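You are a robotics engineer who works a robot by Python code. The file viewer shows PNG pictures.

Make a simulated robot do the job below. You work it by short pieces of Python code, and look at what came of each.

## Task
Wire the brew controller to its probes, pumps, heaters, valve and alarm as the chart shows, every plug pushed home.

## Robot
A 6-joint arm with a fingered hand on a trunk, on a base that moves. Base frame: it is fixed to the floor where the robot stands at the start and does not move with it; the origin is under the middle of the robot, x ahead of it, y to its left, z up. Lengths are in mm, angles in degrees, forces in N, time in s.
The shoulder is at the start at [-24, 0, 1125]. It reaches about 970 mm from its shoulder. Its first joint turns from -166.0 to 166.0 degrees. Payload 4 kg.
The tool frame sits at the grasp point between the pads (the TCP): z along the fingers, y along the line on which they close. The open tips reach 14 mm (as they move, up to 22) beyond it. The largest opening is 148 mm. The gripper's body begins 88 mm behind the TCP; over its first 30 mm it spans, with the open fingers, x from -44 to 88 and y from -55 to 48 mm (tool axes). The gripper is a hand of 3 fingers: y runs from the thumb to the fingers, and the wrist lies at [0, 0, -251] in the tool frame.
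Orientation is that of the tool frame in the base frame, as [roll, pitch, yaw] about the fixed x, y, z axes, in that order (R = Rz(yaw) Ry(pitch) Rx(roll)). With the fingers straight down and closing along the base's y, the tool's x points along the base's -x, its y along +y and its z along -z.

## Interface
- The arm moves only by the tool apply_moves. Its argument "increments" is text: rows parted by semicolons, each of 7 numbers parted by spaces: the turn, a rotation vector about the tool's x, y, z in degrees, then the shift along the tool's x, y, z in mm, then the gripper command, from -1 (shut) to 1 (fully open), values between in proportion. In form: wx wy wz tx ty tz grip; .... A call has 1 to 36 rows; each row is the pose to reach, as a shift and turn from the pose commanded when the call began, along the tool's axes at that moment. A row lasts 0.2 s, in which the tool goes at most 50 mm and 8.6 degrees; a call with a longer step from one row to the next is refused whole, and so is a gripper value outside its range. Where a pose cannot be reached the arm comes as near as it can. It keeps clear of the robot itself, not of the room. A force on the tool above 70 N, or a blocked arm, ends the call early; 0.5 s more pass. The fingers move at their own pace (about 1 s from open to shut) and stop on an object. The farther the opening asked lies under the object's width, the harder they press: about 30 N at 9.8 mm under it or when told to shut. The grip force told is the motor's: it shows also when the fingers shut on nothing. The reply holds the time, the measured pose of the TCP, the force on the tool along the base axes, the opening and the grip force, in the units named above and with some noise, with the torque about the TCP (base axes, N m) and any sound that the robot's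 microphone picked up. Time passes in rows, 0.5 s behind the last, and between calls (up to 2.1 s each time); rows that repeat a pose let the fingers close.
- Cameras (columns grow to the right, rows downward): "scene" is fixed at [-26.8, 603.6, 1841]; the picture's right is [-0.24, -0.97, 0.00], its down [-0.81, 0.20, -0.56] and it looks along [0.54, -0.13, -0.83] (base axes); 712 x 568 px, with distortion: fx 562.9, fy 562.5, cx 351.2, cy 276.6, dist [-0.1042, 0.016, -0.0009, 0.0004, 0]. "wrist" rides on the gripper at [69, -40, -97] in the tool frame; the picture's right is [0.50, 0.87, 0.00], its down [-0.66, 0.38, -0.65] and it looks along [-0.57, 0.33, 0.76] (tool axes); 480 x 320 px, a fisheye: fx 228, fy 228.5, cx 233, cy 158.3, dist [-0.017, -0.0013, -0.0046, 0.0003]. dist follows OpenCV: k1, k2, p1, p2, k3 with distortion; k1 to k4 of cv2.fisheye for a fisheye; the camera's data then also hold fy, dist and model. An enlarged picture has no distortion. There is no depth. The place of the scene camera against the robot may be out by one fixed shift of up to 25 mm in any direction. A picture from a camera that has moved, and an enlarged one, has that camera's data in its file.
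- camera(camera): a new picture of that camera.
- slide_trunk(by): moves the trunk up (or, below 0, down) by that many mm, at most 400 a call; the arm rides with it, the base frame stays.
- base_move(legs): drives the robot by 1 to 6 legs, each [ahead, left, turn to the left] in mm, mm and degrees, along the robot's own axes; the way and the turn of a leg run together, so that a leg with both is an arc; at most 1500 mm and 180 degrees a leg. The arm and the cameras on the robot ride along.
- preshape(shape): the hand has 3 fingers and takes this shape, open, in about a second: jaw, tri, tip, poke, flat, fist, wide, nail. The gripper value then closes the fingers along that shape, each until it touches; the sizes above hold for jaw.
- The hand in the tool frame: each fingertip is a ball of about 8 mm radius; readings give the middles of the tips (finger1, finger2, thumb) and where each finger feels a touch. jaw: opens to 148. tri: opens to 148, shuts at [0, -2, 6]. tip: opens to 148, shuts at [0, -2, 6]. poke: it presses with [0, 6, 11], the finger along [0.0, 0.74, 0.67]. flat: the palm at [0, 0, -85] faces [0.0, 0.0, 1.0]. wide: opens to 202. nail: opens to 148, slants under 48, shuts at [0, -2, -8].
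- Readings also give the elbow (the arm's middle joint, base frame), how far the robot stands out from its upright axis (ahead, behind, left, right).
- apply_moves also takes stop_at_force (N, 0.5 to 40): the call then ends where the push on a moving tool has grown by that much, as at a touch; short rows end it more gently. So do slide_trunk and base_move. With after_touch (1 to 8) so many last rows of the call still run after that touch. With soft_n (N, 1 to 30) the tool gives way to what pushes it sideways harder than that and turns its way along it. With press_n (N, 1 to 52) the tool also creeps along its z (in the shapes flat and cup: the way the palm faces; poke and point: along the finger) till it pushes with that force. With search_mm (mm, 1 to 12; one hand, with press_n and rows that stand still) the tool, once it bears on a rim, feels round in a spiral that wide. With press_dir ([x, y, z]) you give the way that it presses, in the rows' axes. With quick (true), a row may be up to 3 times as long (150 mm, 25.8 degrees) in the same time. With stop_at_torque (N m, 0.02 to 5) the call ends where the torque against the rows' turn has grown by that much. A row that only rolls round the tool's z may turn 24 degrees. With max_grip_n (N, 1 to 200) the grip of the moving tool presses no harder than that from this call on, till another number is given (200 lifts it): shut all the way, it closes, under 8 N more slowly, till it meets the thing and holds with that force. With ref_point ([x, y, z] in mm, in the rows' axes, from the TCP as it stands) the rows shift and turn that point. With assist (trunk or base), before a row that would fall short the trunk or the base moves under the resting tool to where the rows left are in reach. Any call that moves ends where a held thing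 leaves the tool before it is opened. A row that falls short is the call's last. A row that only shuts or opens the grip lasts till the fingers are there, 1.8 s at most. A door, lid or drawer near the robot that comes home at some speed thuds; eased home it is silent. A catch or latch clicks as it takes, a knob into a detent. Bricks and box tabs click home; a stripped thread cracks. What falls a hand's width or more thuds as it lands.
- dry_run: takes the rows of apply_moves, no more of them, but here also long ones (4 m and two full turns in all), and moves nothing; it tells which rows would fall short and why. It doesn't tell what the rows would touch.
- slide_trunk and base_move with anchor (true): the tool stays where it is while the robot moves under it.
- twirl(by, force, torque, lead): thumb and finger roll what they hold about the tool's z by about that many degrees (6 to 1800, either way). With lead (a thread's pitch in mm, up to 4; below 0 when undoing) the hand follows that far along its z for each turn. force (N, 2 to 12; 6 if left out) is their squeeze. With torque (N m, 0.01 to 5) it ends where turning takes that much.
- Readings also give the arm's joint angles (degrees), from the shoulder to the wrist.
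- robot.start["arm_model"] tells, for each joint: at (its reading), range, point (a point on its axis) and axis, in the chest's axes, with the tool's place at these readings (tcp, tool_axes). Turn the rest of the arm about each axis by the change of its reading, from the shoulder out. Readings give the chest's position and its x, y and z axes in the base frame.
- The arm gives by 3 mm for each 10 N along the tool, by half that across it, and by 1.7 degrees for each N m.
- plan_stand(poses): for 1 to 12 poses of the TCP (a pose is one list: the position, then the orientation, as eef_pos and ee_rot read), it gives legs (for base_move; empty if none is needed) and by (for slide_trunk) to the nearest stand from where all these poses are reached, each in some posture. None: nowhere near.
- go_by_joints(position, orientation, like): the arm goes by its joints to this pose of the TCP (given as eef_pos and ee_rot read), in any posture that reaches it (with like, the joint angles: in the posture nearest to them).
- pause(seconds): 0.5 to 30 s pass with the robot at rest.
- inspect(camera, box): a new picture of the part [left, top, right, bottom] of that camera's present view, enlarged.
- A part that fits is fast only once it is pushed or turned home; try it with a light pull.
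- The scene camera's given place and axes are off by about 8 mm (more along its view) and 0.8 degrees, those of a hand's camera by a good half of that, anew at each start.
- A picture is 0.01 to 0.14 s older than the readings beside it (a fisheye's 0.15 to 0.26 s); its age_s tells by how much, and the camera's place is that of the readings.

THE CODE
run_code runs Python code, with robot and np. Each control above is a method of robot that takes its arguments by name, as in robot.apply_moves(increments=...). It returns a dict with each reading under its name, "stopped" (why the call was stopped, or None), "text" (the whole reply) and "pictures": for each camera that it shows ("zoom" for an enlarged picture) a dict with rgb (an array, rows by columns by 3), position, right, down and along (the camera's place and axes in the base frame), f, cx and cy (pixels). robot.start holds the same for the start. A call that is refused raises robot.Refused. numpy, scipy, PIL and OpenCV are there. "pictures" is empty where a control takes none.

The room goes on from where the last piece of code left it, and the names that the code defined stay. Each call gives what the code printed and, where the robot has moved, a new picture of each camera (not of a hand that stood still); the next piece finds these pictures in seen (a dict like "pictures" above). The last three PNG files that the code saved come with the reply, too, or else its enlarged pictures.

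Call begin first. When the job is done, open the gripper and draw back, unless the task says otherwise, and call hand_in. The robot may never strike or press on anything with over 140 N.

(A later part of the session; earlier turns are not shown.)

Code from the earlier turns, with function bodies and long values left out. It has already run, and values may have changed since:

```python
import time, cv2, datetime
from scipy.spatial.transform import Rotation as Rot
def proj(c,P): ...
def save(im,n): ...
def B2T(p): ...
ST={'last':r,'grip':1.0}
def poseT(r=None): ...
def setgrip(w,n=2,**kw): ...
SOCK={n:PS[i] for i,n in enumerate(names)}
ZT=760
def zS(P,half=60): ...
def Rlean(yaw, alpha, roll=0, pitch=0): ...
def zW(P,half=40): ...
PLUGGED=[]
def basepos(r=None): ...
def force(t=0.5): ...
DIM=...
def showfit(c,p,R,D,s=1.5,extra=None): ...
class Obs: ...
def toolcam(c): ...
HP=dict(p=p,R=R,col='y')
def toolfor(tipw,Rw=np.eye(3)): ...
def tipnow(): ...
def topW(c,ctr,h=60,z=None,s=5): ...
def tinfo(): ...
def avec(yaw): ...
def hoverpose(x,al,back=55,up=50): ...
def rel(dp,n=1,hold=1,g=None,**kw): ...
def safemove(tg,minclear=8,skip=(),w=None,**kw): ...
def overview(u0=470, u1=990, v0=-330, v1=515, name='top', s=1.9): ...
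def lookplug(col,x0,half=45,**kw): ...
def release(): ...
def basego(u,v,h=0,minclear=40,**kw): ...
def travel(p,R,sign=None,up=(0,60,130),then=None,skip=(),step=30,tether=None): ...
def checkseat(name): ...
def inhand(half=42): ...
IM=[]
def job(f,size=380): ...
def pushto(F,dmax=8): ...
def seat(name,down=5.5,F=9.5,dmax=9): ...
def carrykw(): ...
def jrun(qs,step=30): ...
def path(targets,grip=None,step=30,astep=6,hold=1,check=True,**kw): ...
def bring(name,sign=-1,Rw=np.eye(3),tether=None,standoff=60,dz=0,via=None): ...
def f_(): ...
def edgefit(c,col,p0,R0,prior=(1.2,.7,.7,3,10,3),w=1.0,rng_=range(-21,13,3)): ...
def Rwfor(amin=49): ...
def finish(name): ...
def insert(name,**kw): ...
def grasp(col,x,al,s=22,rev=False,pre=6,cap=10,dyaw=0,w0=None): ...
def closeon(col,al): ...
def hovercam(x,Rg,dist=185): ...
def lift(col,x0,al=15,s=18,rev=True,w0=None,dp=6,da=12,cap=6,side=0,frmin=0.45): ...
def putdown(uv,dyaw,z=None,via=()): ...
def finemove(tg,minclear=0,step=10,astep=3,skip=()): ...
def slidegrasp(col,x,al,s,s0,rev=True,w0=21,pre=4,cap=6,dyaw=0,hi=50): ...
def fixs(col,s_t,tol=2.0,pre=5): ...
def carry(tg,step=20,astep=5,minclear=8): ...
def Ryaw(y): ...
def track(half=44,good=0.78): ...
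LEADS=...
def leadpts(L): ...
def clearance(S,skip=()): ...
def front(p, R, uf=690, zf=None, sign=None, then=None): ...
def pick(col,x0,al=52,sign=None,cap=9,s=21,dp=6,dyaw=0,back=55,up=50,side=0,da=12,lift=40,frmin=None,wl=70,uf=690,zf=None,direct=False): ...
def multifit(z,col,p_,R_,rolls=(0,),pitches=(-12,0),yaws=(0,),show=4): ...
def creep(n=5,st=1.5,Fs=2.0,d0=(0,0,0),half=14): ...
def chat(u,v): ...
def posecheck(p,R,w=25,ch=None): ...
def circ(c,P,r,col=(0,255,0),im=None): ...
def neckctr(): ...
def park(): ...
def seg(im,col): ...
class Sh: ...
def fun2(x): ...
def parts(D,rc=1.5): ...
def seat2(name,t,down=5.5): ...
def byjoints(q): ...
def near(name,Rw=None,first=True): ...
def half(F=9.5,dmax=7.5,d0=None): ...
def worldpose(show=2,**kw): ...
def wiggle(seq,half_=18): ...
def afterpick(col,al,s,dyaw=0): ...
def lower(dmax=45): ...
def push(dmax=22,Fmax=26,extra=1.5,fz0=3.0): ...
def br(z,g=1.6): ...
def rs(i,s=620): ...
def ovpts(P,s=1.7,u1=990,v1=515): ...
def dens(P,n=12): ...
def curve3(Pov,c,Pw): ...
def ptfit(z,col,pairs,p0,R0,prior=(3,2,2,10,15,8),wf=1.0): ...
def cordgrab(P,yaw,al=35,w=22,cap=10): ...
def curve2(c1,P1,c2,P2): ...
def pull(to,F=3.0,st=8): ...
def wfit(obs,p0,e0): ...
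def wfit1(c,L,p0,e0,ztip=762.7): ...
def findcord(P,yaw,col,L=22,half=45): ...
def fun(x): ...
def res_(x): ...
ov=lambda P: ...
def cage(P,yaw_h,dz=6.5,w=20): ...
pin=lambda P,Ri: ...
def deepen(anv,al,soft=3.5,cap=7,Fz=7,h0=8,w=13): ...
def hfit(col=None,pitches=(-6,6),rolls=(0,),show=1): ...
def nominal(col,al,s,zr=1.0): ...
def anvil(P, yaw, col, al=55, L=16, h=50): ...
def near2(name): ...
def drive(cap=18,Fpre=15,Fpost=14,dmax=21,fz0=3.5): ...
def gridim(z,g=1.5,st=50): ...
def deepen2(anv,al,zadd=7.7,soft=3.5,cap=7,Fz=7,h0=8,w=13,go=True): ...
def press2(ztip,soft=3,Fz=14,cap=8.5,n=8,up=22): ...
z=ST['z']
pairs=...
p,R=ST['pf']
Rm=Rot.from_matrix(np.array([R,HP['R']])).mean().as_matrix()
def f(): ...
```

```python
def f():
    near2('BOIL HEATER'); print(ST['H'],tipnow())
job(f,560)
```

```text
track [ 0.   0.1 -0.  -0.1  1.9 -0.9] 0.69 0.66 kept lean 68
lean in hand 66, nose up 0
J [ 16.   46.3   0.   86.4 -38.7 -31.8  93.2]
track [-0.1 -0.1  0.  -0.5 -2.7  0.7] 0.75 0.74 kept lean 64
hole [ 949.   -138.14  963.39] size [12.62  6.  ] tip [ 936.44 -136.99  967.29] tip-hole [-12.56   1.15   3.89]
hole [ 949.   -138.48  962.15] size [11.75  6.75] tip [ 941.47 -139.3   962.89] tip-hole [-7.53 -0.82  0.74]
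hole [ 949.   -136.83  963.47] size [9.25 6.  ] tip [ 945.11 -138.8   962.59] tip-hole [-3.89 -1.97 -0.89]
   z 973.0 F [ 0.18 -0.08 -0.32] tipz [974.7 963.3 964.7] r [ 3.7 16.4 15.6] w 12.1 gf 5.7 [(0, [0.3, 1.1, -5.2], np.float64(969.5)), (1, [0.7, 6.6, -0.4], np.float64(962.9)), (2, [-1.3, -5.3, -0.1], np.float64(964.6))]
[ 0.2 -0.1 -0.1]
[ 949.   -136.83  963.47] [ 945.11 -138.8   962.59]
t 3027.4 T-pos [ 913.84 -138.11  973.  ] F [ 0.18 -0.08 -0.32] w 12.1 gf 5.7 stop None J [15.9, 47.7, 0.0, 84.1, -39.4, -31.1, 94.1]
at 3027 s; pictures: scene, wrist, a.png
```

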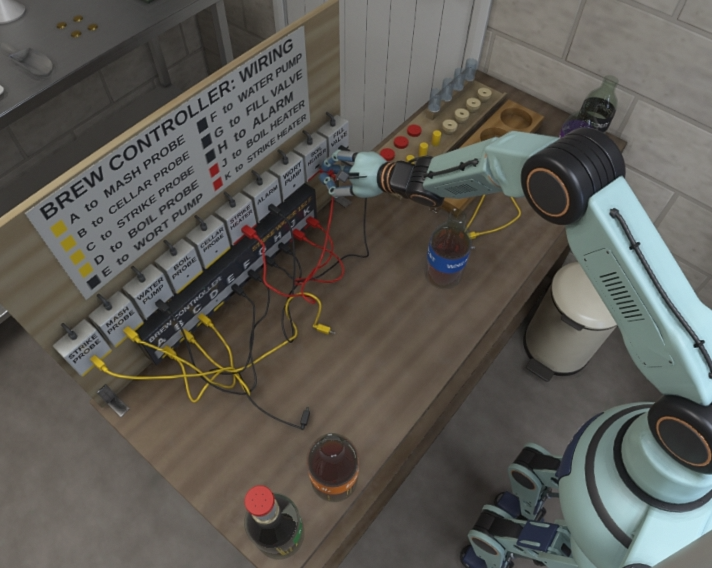

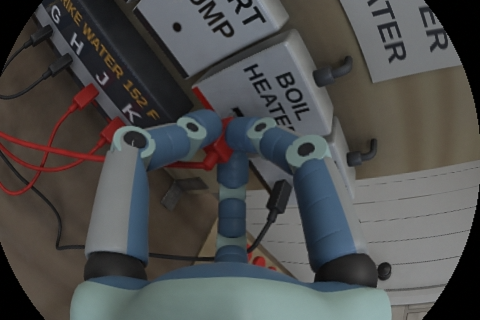

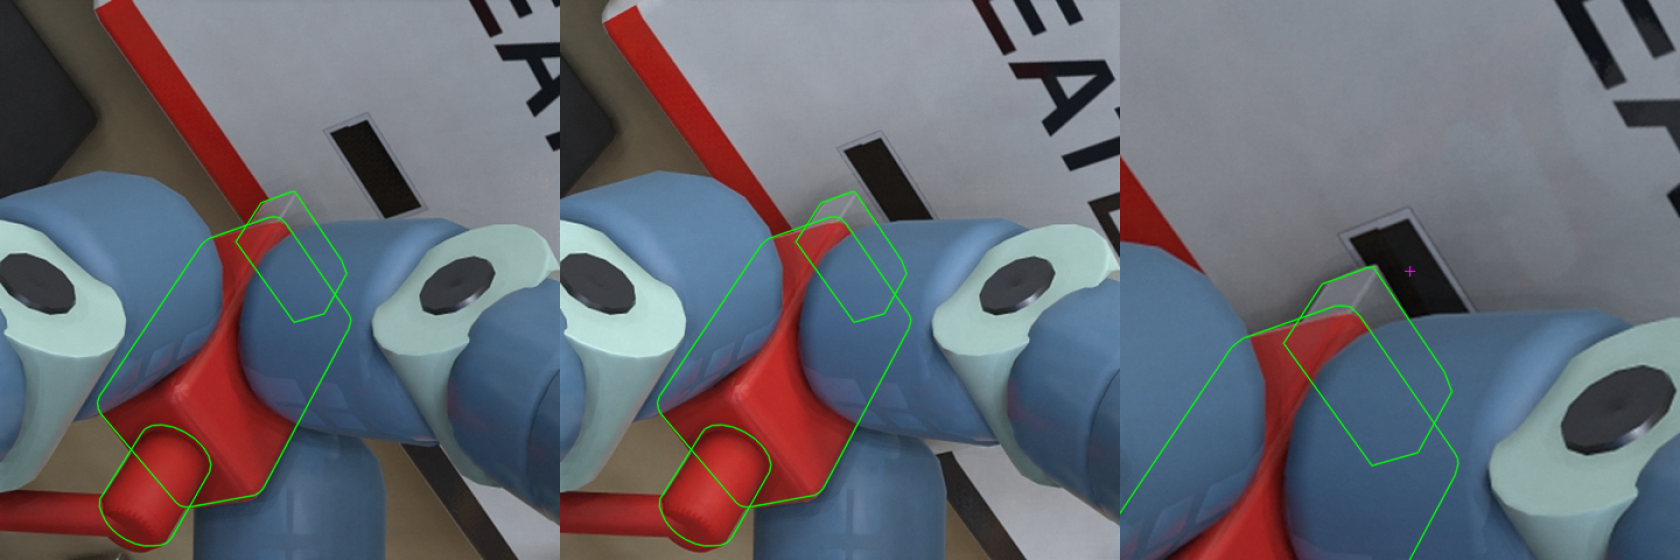

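```python
force(); z=zW(tipnow()+[2,4,1],14); ST['z']=z
p,R=poseT(); Rw=R@HP['R']; pw=p+R@HP['p']
cor=pw+Rw@np.array([9,6,2.25]); print(cor,proj(z,cor))
im=gridim(z,1.7)
for d in (0,949-cor[0]):
    q=proj(z,cor+[d,0,0]); cv2.circle(im,(int(q[0]),int(q[1])),3,(0,255,0),-1)
for dv,dz in ((1,0),(0,1)):
    q=proj(z,cor+[949-cor[0],dv,dz]); cv2.circle(im,(int(q[0]),int(q[1])),2,(0,255,255) if dv else (255,0,255),-1)
save(cv2.resize(im,None,fx=1.5,fy=1.5),'s1')
```

```text
[ 945.11 -132.94  964.83] [227.88 230.82]
at 3028 s; pictures: scene, wrist, s1.png
```

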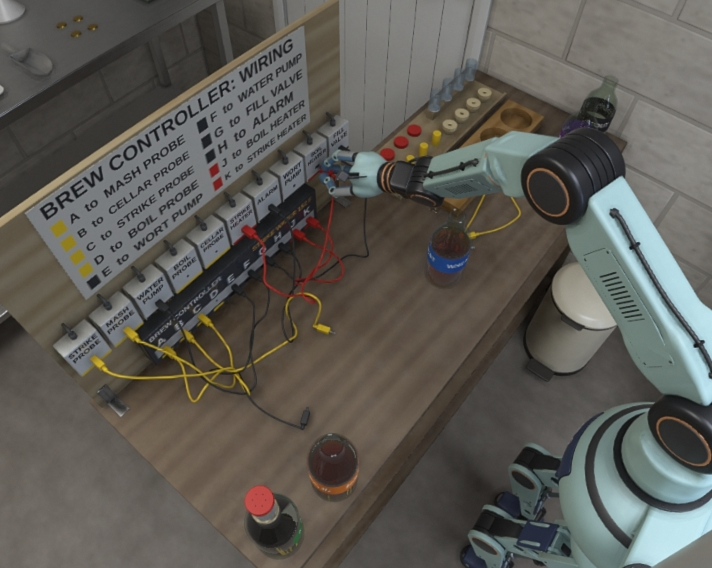

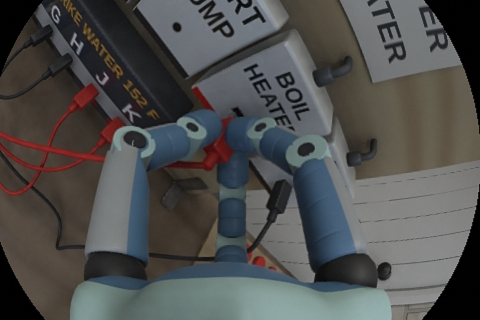

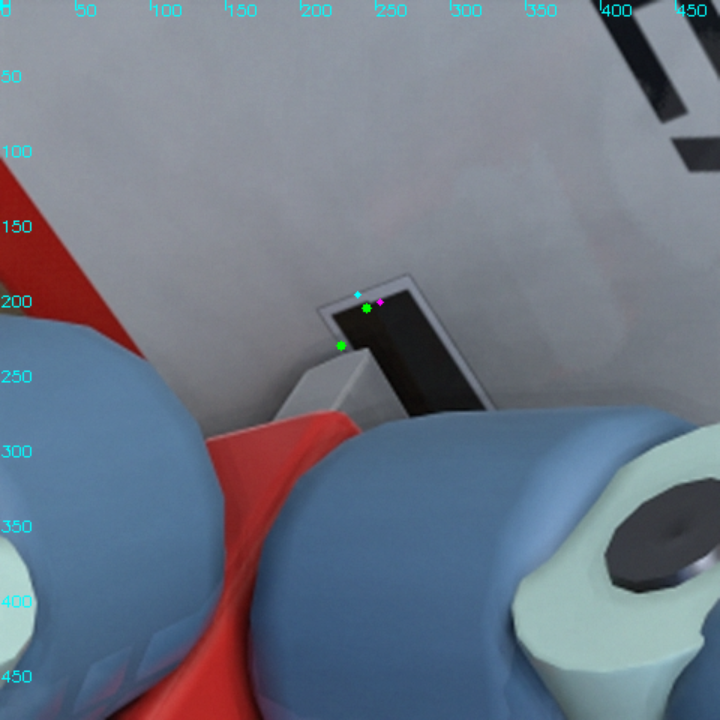

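```python
def f():
    creep(5,st=1.3,d0=(0,0.4,0.9),Fs=2.0,half=16); tinfo()
job(f,400)
```

```text
[ 946.2 -138.4  962.9] [0.  0.1 0. ]
   [ 947.4 -139.   963.6] [-0.   0.1  0.2]
   [ 947.9 -137.9  962.8] [-1.1  0.2  0.3]
   [ 949.  -139.5  963.2] [-1.7  0.2  0. ]
   [ 948.9 -137.6  963.6] [-2.   0.   0.6]
   z 974.0 F [-1.99 -0.06  0.31] tipz [976.3 964.3 966.3] r [ 4.7 16.4 15.1] w 12.6 gf 6.6 [(0, [-0.6, 0.1, -5.9], np.float64(970.4)), (1, [-0.7, 6.3, 0.4], np.float64(964.7)), (2, [1.0, -6.2, -0.8], np.float64(965.5))]
t 3033.3 T-pos [ 917.61 -136.95  974.  ] F [-1.99 -0.06  0.31] w 12.6 gf 6.6 stop None J [15.7, 48.2, 0.0, 82.9, -39.9, -30.5, 94.8]
at 3033 s; pictures: scene, wrist, a.png
```

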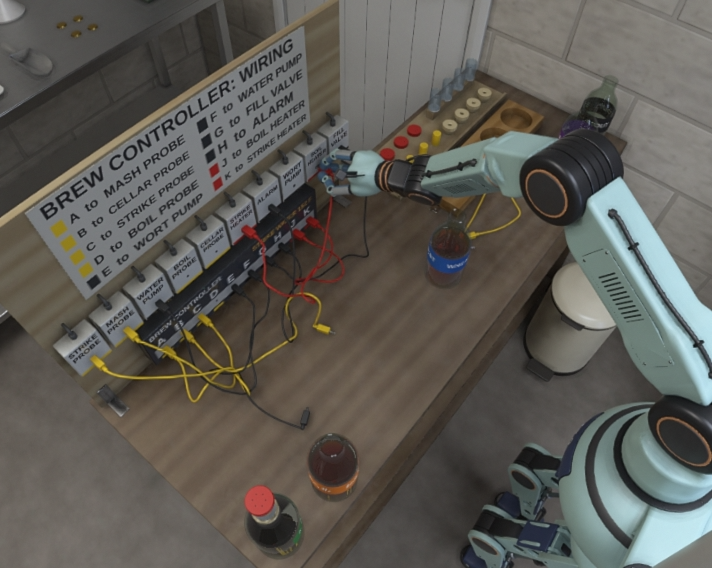

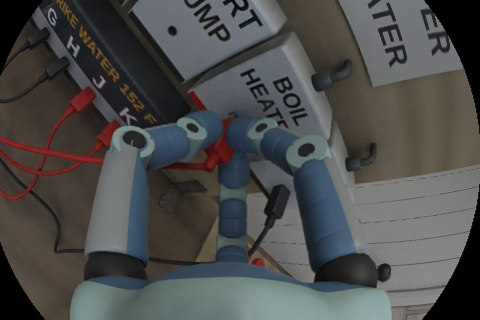

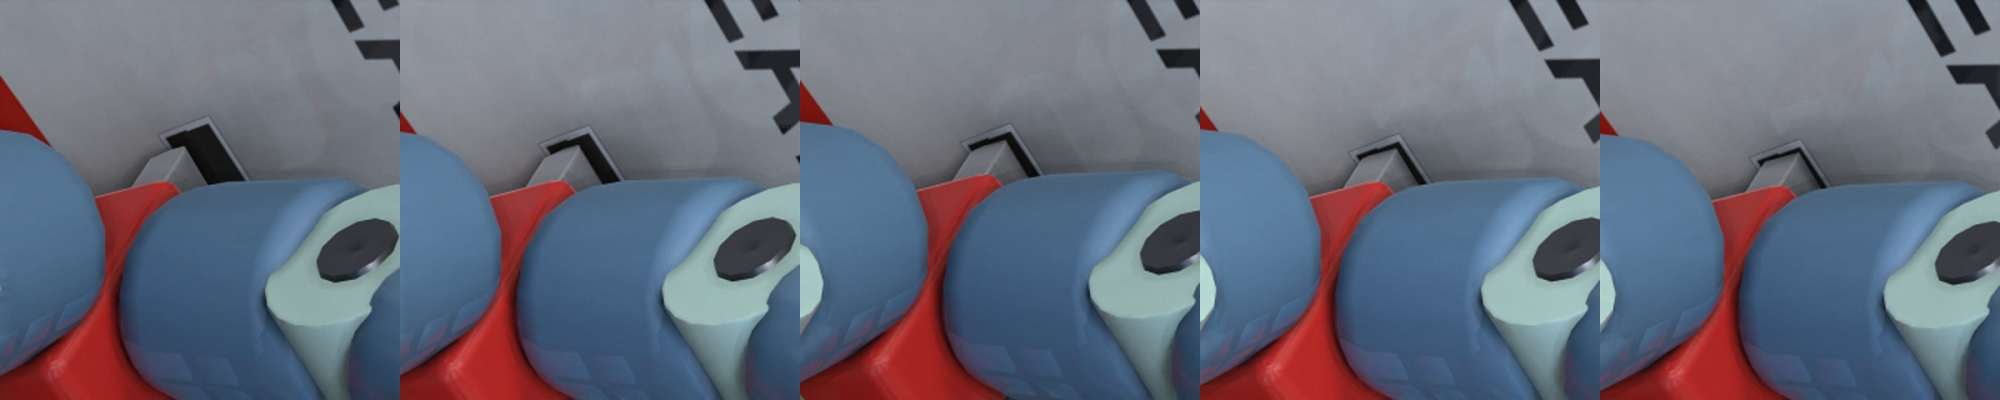

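```python
def f():
    creep(3,st=1.3,Fs=3.0,half=16); tinfo(); IM.append(track())
job(f,450)
```

```text
[ 951.  -138.2  963.2] [-0.4  0.3  0.9]
   [ 950.8 -137.9  962.7] [-2.3  0.3  0.9]
   [ 950.6 -138.1  963. ] [-4.3  0.2  1.2]
   z 973.5 F [-6.33 -0.18  1.08] tipz [975.7 965.4 965.7] r [ 4.1 14.6 15.1] w 13.7 gf 8.7 [(0, [0.0, 0.5, -6.6], np.float64(969.1)), (1, [-1.1, 5.7, -0.2], np.float64(965.2)), (2, [-1.0, -5.3, 0.3], np.float64(966.1))]
track [-1.4 -0.3  0.2  0.6  0.3  0.5] 0.42 0.8 taken lean 67
t 3037.1 T-pos [ 919.3  -137.36  973.5 ] F [-6.62 -0.72  0.72] w 13.7 gf 8.5 stop None J [15.7, 48.4, 0.0, 82.2, -40.3, -29.9, 95.4]
at 3037 s; pictures: scene, wrist, a.png
```

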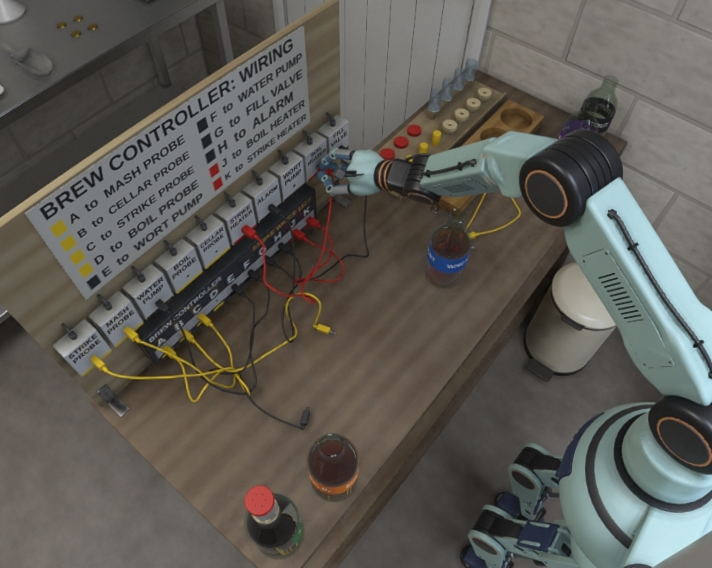

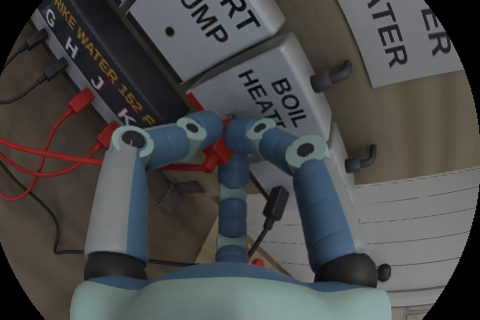

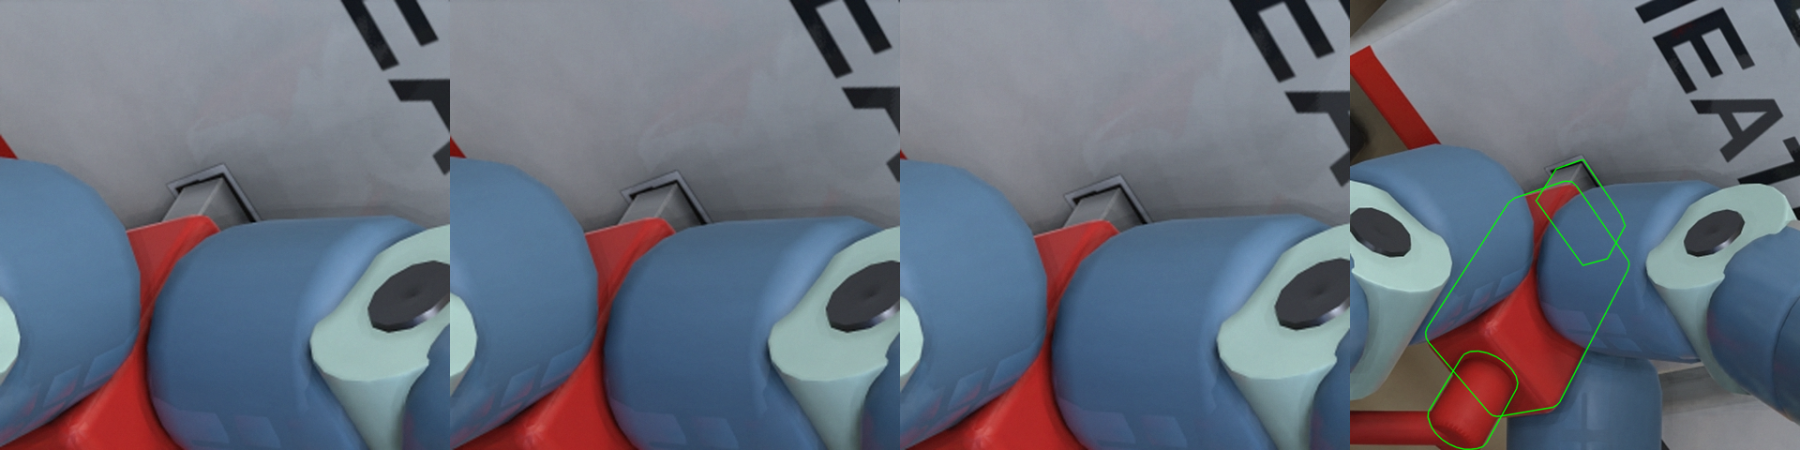

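```python
z=zW(tipnow()+[0,5,0],9); save(cv2.resize(br(z,1.8),None,fx=1.5,fy=1.5),'s1')
print(Rot.from_matrix(poseT()[1]@HP['R']).as_euler('ZYX',degrees=True).round(1),tipnow())
save(br(zS([935,-136,966],14),1.5),'s2')
```

```text
[0.7 0.4 0.5] [ 949.11 -138.03  963.08]
at 3037 s; pictures: s1.png, s2.png
```

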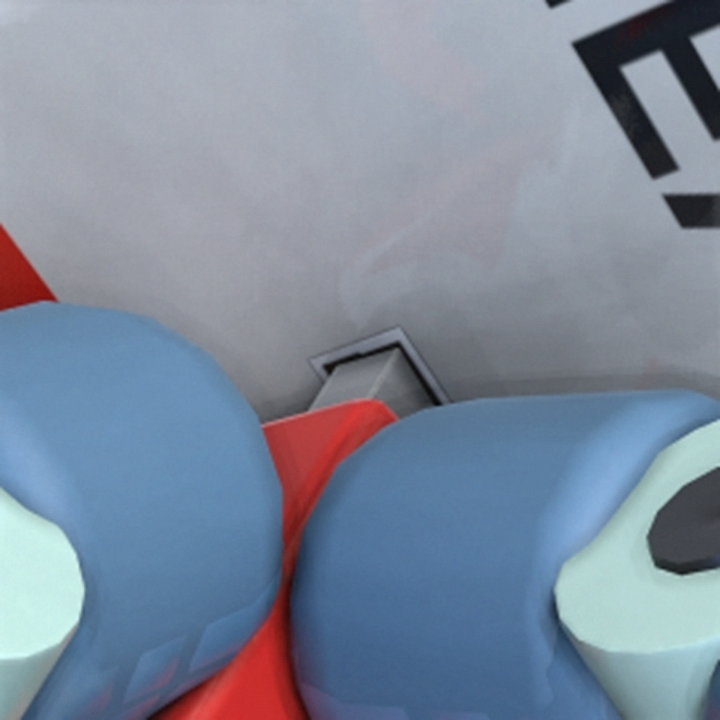

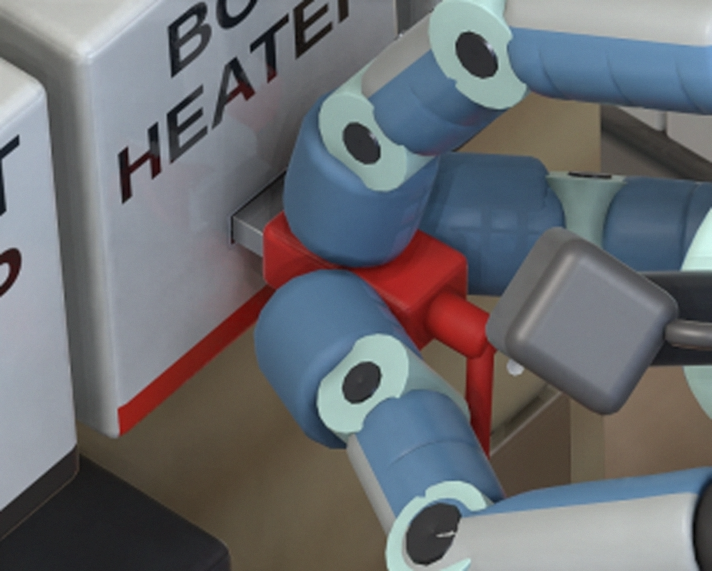

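```python
def f():
    ST['sn']=drive(Fpre=17); IM.append(br(inhand(44),1.5)); IM.append(br(zS([935,-136,966],14),1.5))
job(f,560)
```

```text
drive 1.5(920.4): -7.3 0.2 3.1  | 3.0(921.8): -9.9 -0.4 3.3  | 4.5(923.2): -11.0 -0.0 3.1  | 6.0(923.7): -13.1 -1.2 3.2  | 7.5(926.7): -12.1 -1.2 2.9  | 9.0(927.3): -11.9 -0.3 2.4 snap | 10.5(927.8): -14.7 0.8 2.6 
   z 975.3 F [-14.67   0.84   2.57] tipz [976.5 967.1 967.9] r [ 2.4 14.5 14.8] w 14.3 gf 17.5 [(0, [2.3, -1.2, -5.4], np.float64(971.0)), (1, [0.2, 5.1, -0.9], np.float64(966.2)), (2, [0.5, -5.1, 0.7], np.float64(968.6))]
t 3046.7 T-pos [ 927.76 -138.13  975.3 ] F [-14.67   0.84   2.57] w 14.3 gf 17.5 stop None J [15.5, 49.4, 0.0, 79.7, -41.8, -28.7, 97.2]
at 3047 s; pictures: scene, wrist, a.png
```

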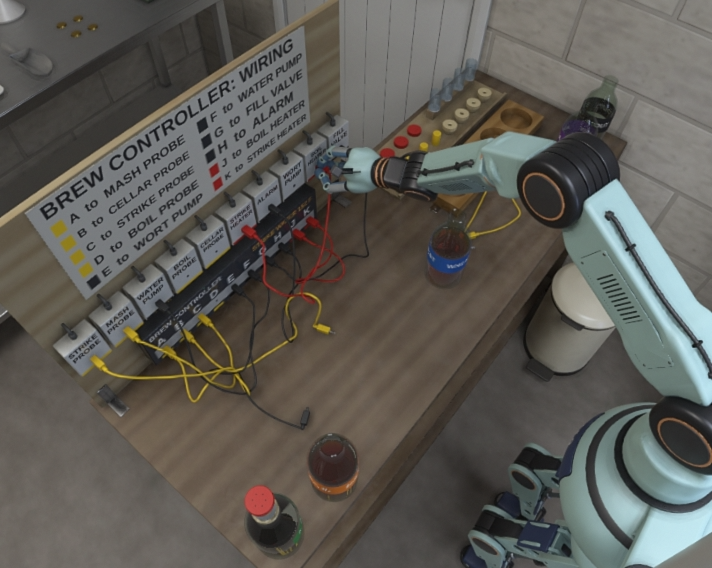

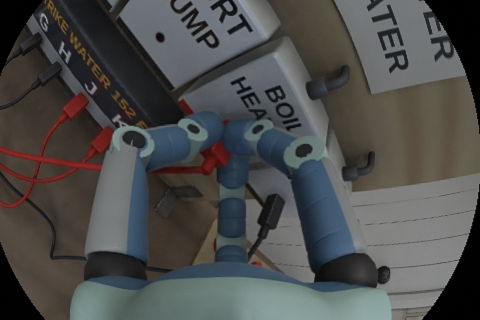

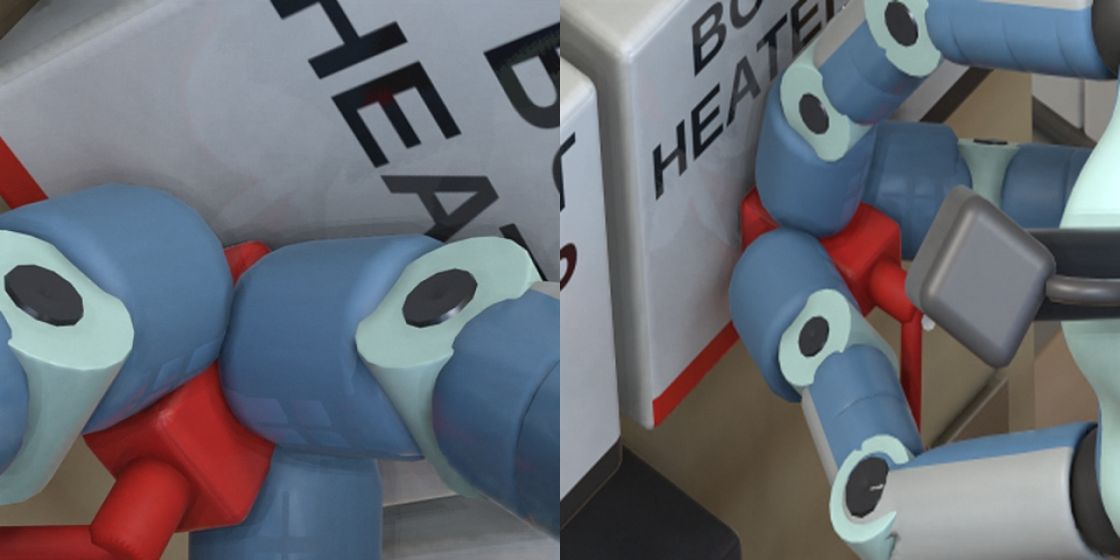

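```python
def f():
    for k in range(2):
        r=rel([1.4,0,0],hold=3); print(poseT()[0].round(1),B2T(r['mean force']).round(1),r.get('heard'))
    release(); PLUGGED.append('BOIL HEATER'); IM.append(checkseat('BOIL HEATER')); IM.append(br(zS([935,-136,966],14),1.5))
job(f,560)
LEADS['bheat']=[(909,-138,966),(900,-130,930),(870,-90,860),(840,-40,810)]
```

```text
[ 929.2 -137.4  976.2] [-16.6   0.3   2.1] None
[ 929.6 -138.8  976.1] [-17.6   0.2   3.1] None
t 3054.7 T-pos [ 875.21 -136.4  1018.  ] F [-0.14 -0.38 -0.23] w 28.8 gf 0.1 stop None J [17.1, 38.7, 0.0, 94.1, -40.2, -32.5, 94.1]
at 3055 s; pictures: scene, wrist, a.png
```

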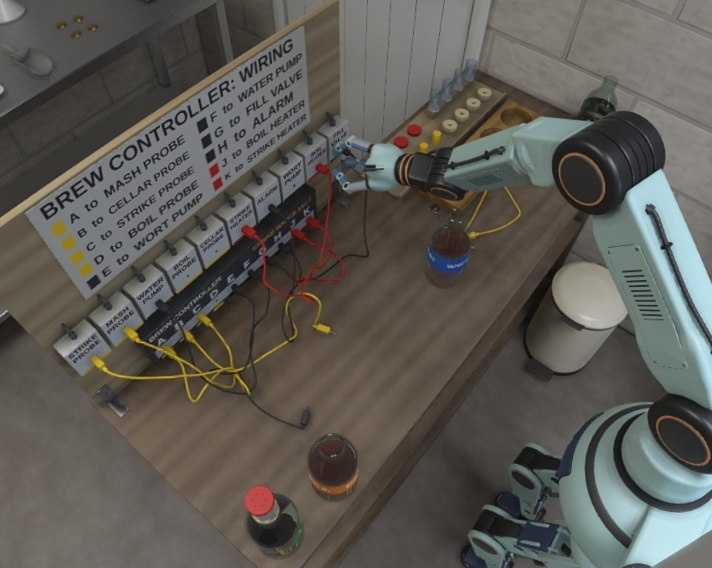

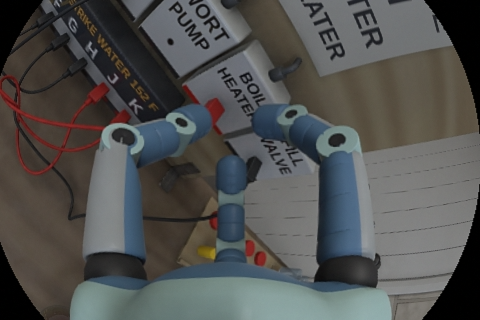

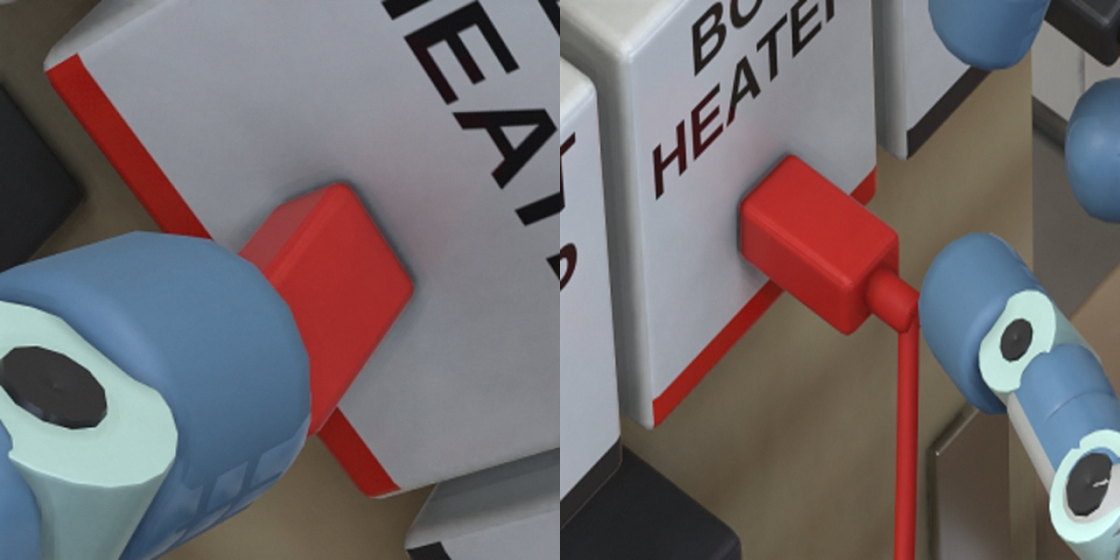

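```python
def f():
    p,R=poseT(); safemove([(np.r_[800,-130,1050],R),(np.r_[720,-60,1100],R)],step=25)
job(f)
overview(470,990,-640,60,'top',s=1.9)
```

```text
t 3057.1 T-pos [ 718.36  -60.54 1099.4 ] F [ 0.06 -0.42 -0.1 ] w 28.8 gf 0.0 stop None J [12.9, 11.3, 0.0, 128.3, -28.0, -36.5, 83.1]
at 3057 s; pictures: scene, wrist, top.png
```

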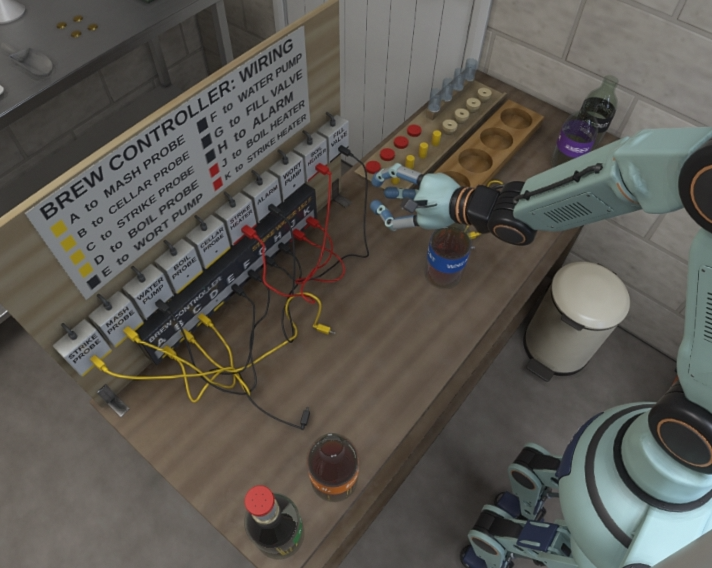

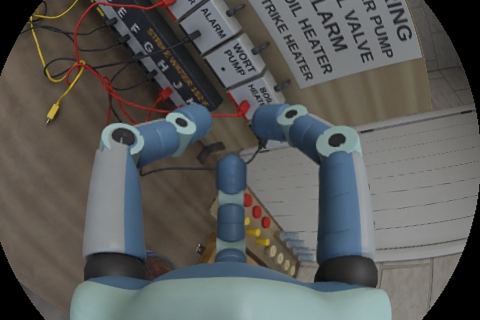

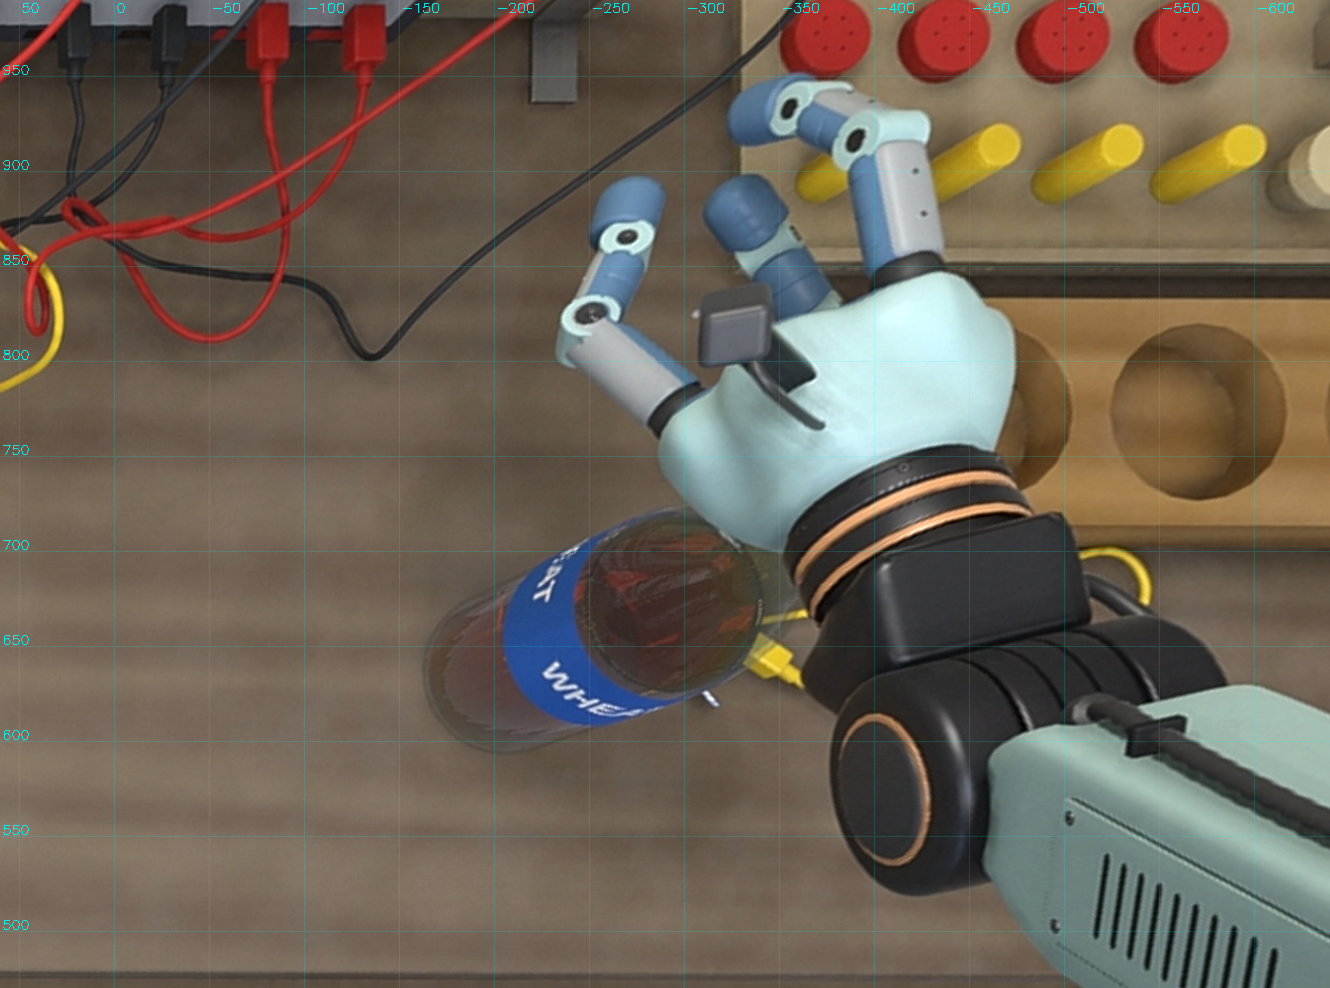

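```python
x0=np.array([651,-329,53.])
for bu,bv in ((150,-100),(150,-200),(130,-225)):
    for al in (53,):
        ph,pg,Rg=hoverpose(x0,al); print(bu,bv,posecheck(pg,Rg,ch=chat(bu,bv)),posecheck(ph,Rg,w=70,ch=chat(bu,bv)))
print(basepos())
```

```text
150 -100 [([45, 65, 0, 80, -112, -66, 91], {'rack': 40}), ([45, 65, 0, 80, 68, 66, -89], {'rack': 40})] [([51, 60, 0, 81, -117, -70, 94], {}), ([51, 60, 0, 81, 63, 70, -86], {})]
150 -200 [([37, 59, 0, 96, -101, -59, 82], {'rack': 40}), ([37, 59, 0, 96, 79, 59, -98], {'rack': 40})] [([43, 53, 0, 99, -108, -63, 84], {}), ([43, 53, 0, 99, 72, 63, -96], {})]
130 -225 [([33, 59, 0, 96, -98, -58, 83], {'rack': 40}), ([33, 59, 0, 96, 82, 58, -97], {'rack': 40})] [([40, 53, 0, 100, -105, -61, 85], {}), ([40, 53, 0, 100, 75, 61, -95], {})]
[149.41  -2.8    0.4 ]
at 3057 s; pictures: none, as the robot has not moved
```

```python
def f():
    basego(150,-150); setgrip(70)
    x0=np.array([651,-329,53.]); ph,pg,Rg=hoverpose(x0,53)
    travel(ph,Rg,sign=-1,then=[(pg,Rg)])
    x,fr,im=lookplug('y',x0,dp=8,da=15); IM.append(im); ST['x']=x; IM.append(br(inhand(150),1.4))
job(f,560)
```

```text
base [ 147.46 -149.59    0.4 ] None
wrist fit [ 653.61 -324.56   55.91] 0.29 0.87 116
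t 3063.7 T-pos [ 603.74 -390.34  830.2 ] F [-0.07 -0.22  0.52] w 69.6 gf 0.2 stop None J [47.3, 56.5, 0.0, 91.1, -113.1, -66.2, 88.5]
Traceback (most recent call last):
  File "code93", line 51, in job
    try: f()
         ~^^
  File "code364", line 5, in f
    x,fr,im=lookplug('y',x0,dp=8,da=15); IM.append(im); ST['x']=x; IM.append(br(inhand(150),1.4))
                                                                                ~~~~~~^^^^^
  File "code93", line 3, in inhand
    z=zoomWbox([232-half,128-half,232+half,128+half]); return corr(z,XW)
  File "code9", line 6, in zoomWbox
    r=robot.inspect(camera='wrist',box=[int(round(x)) for x in b]); c=camT(r['pictures']['zoom']); c['tool']=poseT(); return c
Refused: -22 is not a number from 0 to 320
at 3064 s; pictures: scene, wrist, a.png
```

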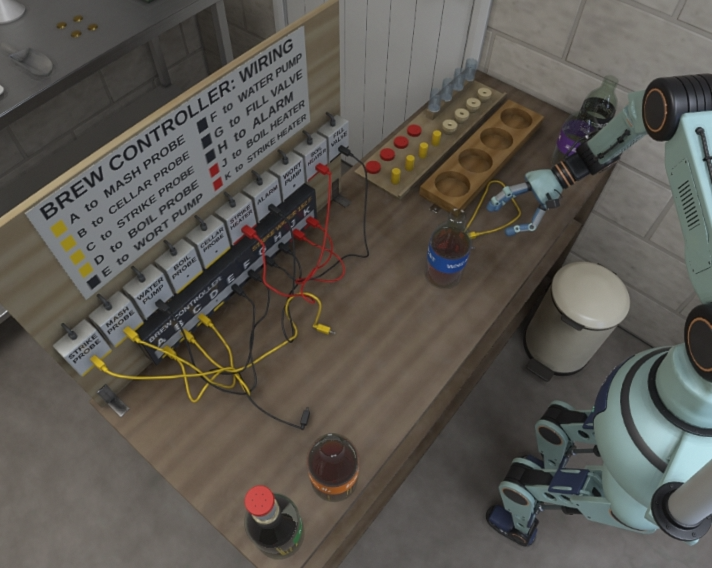

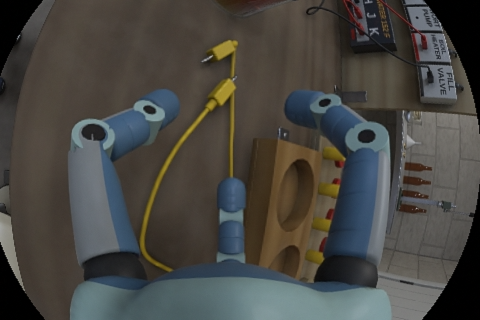

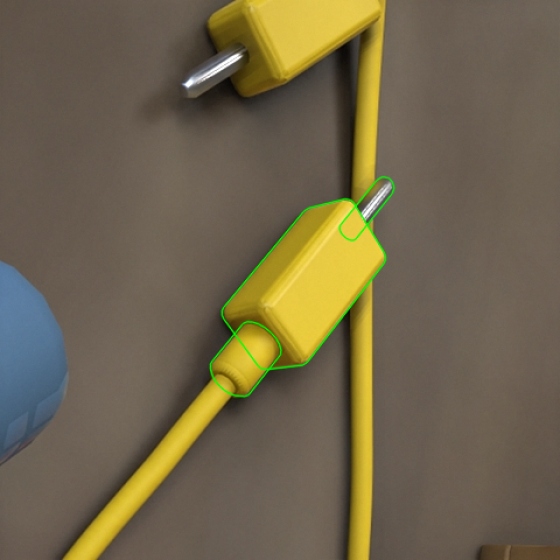

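```python
z=zW([650,-345,ZT+4],55)
a=topW(z,[650,-345],55,z=ZT+2,s=6); save(np.clip(a*1.5,0,255).astype(np.uint8),'s1')
x=ST['x']; av=avec(x[2]); n=np.array([-av[1],av[0],0]); 
for s in (21,):
    for r in (15,21): print(np.r_[x[:2],0]-av*s-n*r,np.r_[x[:2],0]-av*s+n*r)
```

```text
[ 654.26 -350.36    0.  ] [ 629.42 -333.54    0.  ]
[ 659.23 -353.72    0.  ] [ 624.45 -330.18    0.  ]
at 3064 s; pictures: s1.png
```

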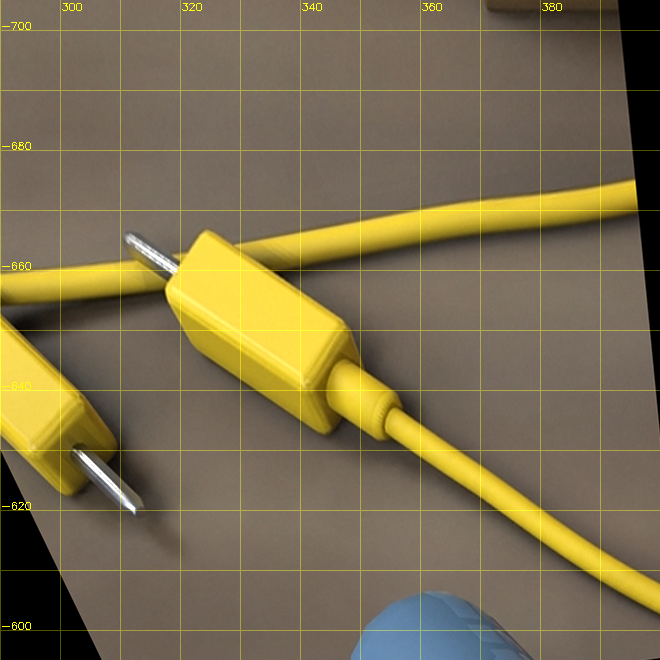

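```python
def f():
    x=ST['x'].copy(); av=avec(x[2]); x[:2]+=1.3*np.array([-av[1],av[0]])
    grasp('y',x,53,s=22,cap=6)
    rel([0,0,0],hold=2,max_grip_n=9)
    rel([0,0,26],n=4,hold=3); tinfo()
    nominal('y',53,21.5,zr=3); hfit(rolls=(-6,6))
job(f,500)
```

```text
z 781.2 F [-1.19  0.98  8.02] tipz [794.3 769.4 770.1] r [20.9 20.  18.4] w 24.6 gf 0.1 [(1, [2.2, -2.1, -9.0], np.float64(760.4)), (2, [2.6, 3.0, -9.4], np.float64(760.7))]
   z 776.7 F [-1.2   0.72  3.56] tipz [782.4 769.  768.8] r [ 8.5 13.6 13.4] w 16.8 gf 6.0 [(1, [-4.8, 2.2, -0.3], np.float64(768.6)), (2, [4.3, -0.3, -2.7], np.float64(766.1))]
   z 802.9 F [ 0.08 -0.03 -0.21] tipz [809.6 794.8 792.4] r [10.6 14.1 16. ] w 15.5 gf 3.5 [(1, [-6.8, 4.1, -0.8], np.float64(794.0)), (2, [6.1, -3.7, 0.7], np.float64(793.0))]
(-6, -6, 0) [-0.3 -0.5 -0.9  1.2  7.4  0.5] 0.794 lean 54 [[-13.8, -2.5, 19.9], [-21.4, -12.0, 4.0], [-21.9, 14.3, 3.7]]
(-6, 6, 0) [-0.8 -0.3 -0.4  0.1 -4.5 -0.3] 0.768 lean 54 [[-13.5, -3.0, 19.3], [-21.2, -12.2, 3.2], [-21.5, 14.1, 3.4]]
  world yaw,pitch(+down),roll [55.7  1.5 -4.8]
t 3083.7 T-pos [ 641.29 -340.38  802.9 ] F [ 0.08 -0.03 -0.21] w 15.5 gf 3.5 stop None J [40.6, 59.7, 0.0, 88.8, -109.9, -63.7, 88.4]
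at 3084 s; pictures: scene, wrist, a.png
```

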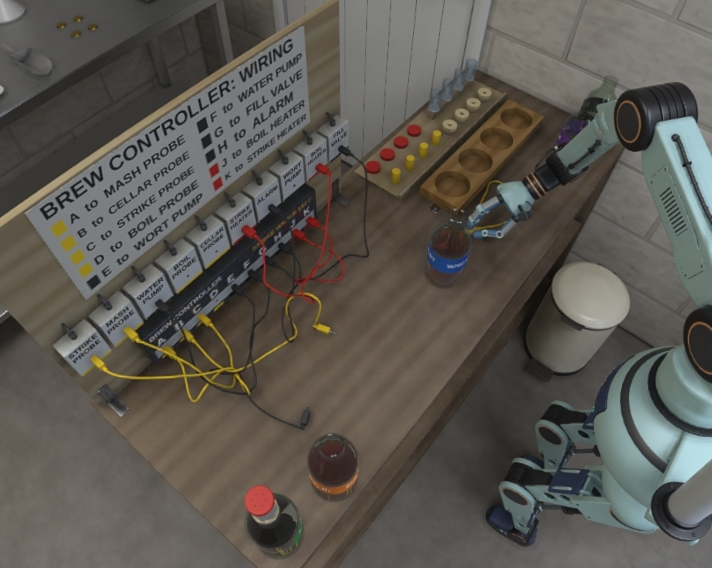

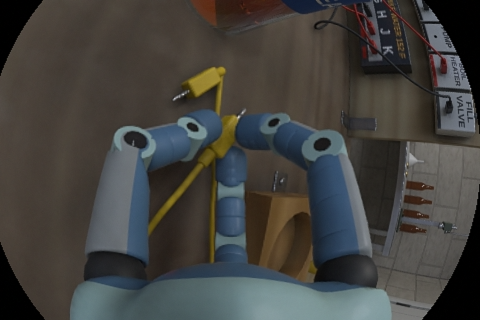

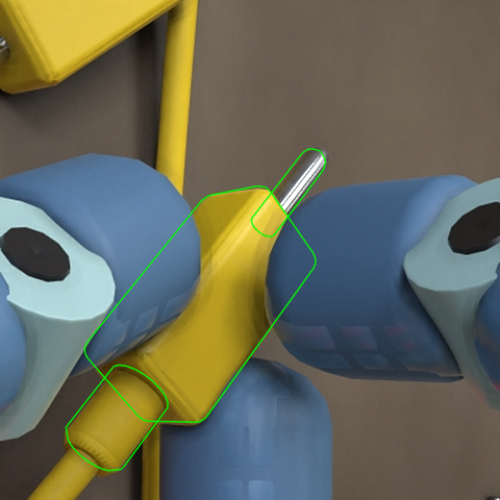

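```python
def f():
    carry([pin((630,-352,800),Rlean(75,55)),pin((640,-372,805),Rlean(98,55))],step=12,astep=5)
    ST['A']=findcord([666,-350],99,'y',L=14); tinfo()
job(f,500)
```

```text
q [  38.   81.    0.   34. -140. -103.   96.] err 0.1 jump 10 marg 12 clear {'table': 27, 'rack': 16}
cable force [-0.17 -0.08  0.09] 15.5
HALT cord not found
t 3087.2 T-pos [ 640.06 -373.59  813.8 ] F [0.02 0.08 0.02] w 15.5 gf 3.9 stop None J [37.8, 81.9, 0.0, 32.9, -139.9, -103.2, 96.5]
at 3087 s; pictures: scene, wrist, a.png
```

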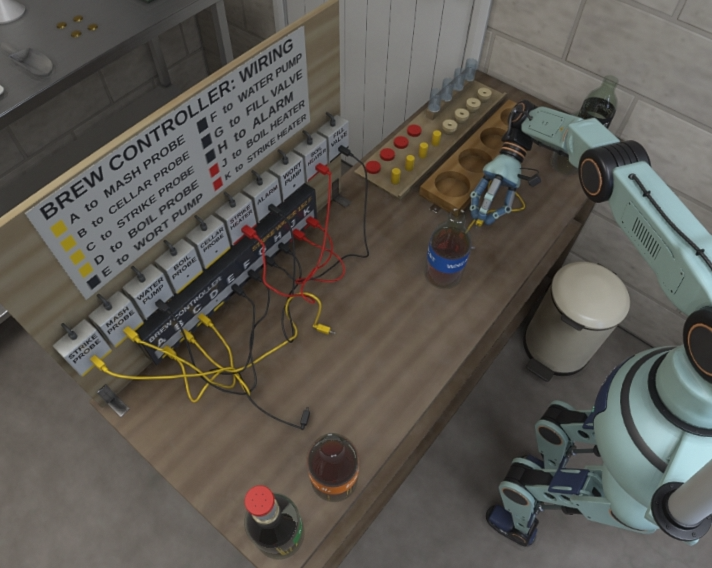

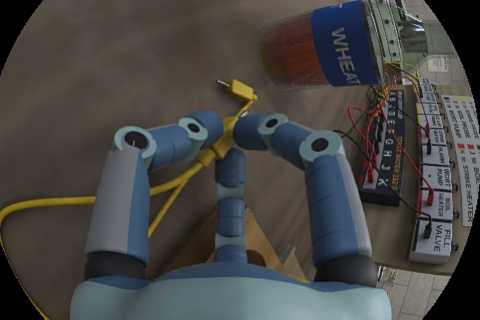

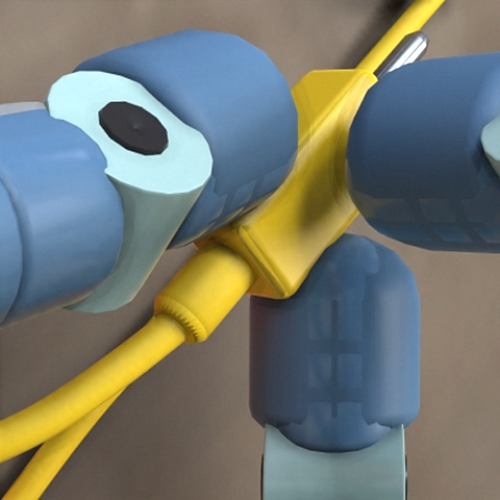

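```python
z=zW([665,-350,ZT+2],95)
a=topW(z,[660,-360],80,z=ZT+2,s=4); save(np.clip(a*1.5,0,255).astype(np.uint8),'s1')
```

```text
at 3087 s; pictures: s1.png
```

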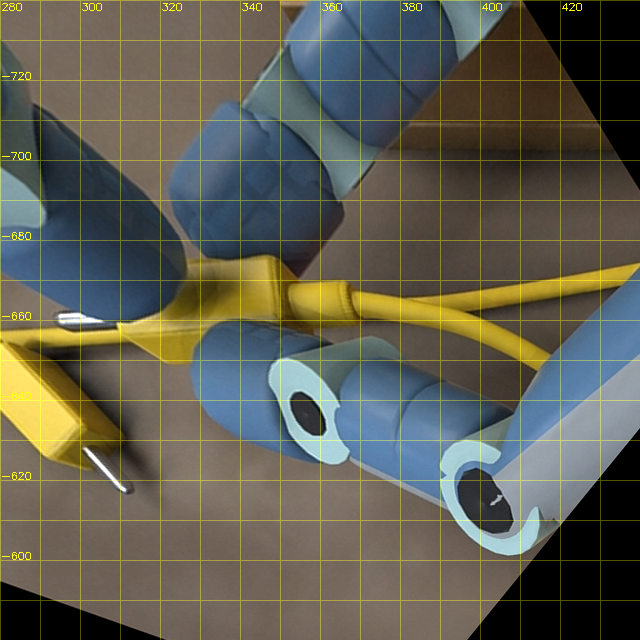

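```python
def f():
    deepen([659.3,-338,95],55,h0=9,w=13,cap=8.5,Fz=8)
    nominal('y',55,21,zr=0); hfit(rolls=(-6,6))
job(f,500)
```

```text
HALT refused q [  35.   81.    0.   39. -137.  -97.   97.] err 0.0 jump 3 marg 15 clear {'table': 16, 'rack': -8}
t 3087.2 T-pos [ 640.06 -373.59  813.8 ] F [0.02 0.08 0.02] w 15.5 gf 3.9 stop None J [37.8, 81.9, 0.0, 32.9, -139.9, -103.2, 96.5]
at 3087 s; pictures: none, as the robot has not moved
```

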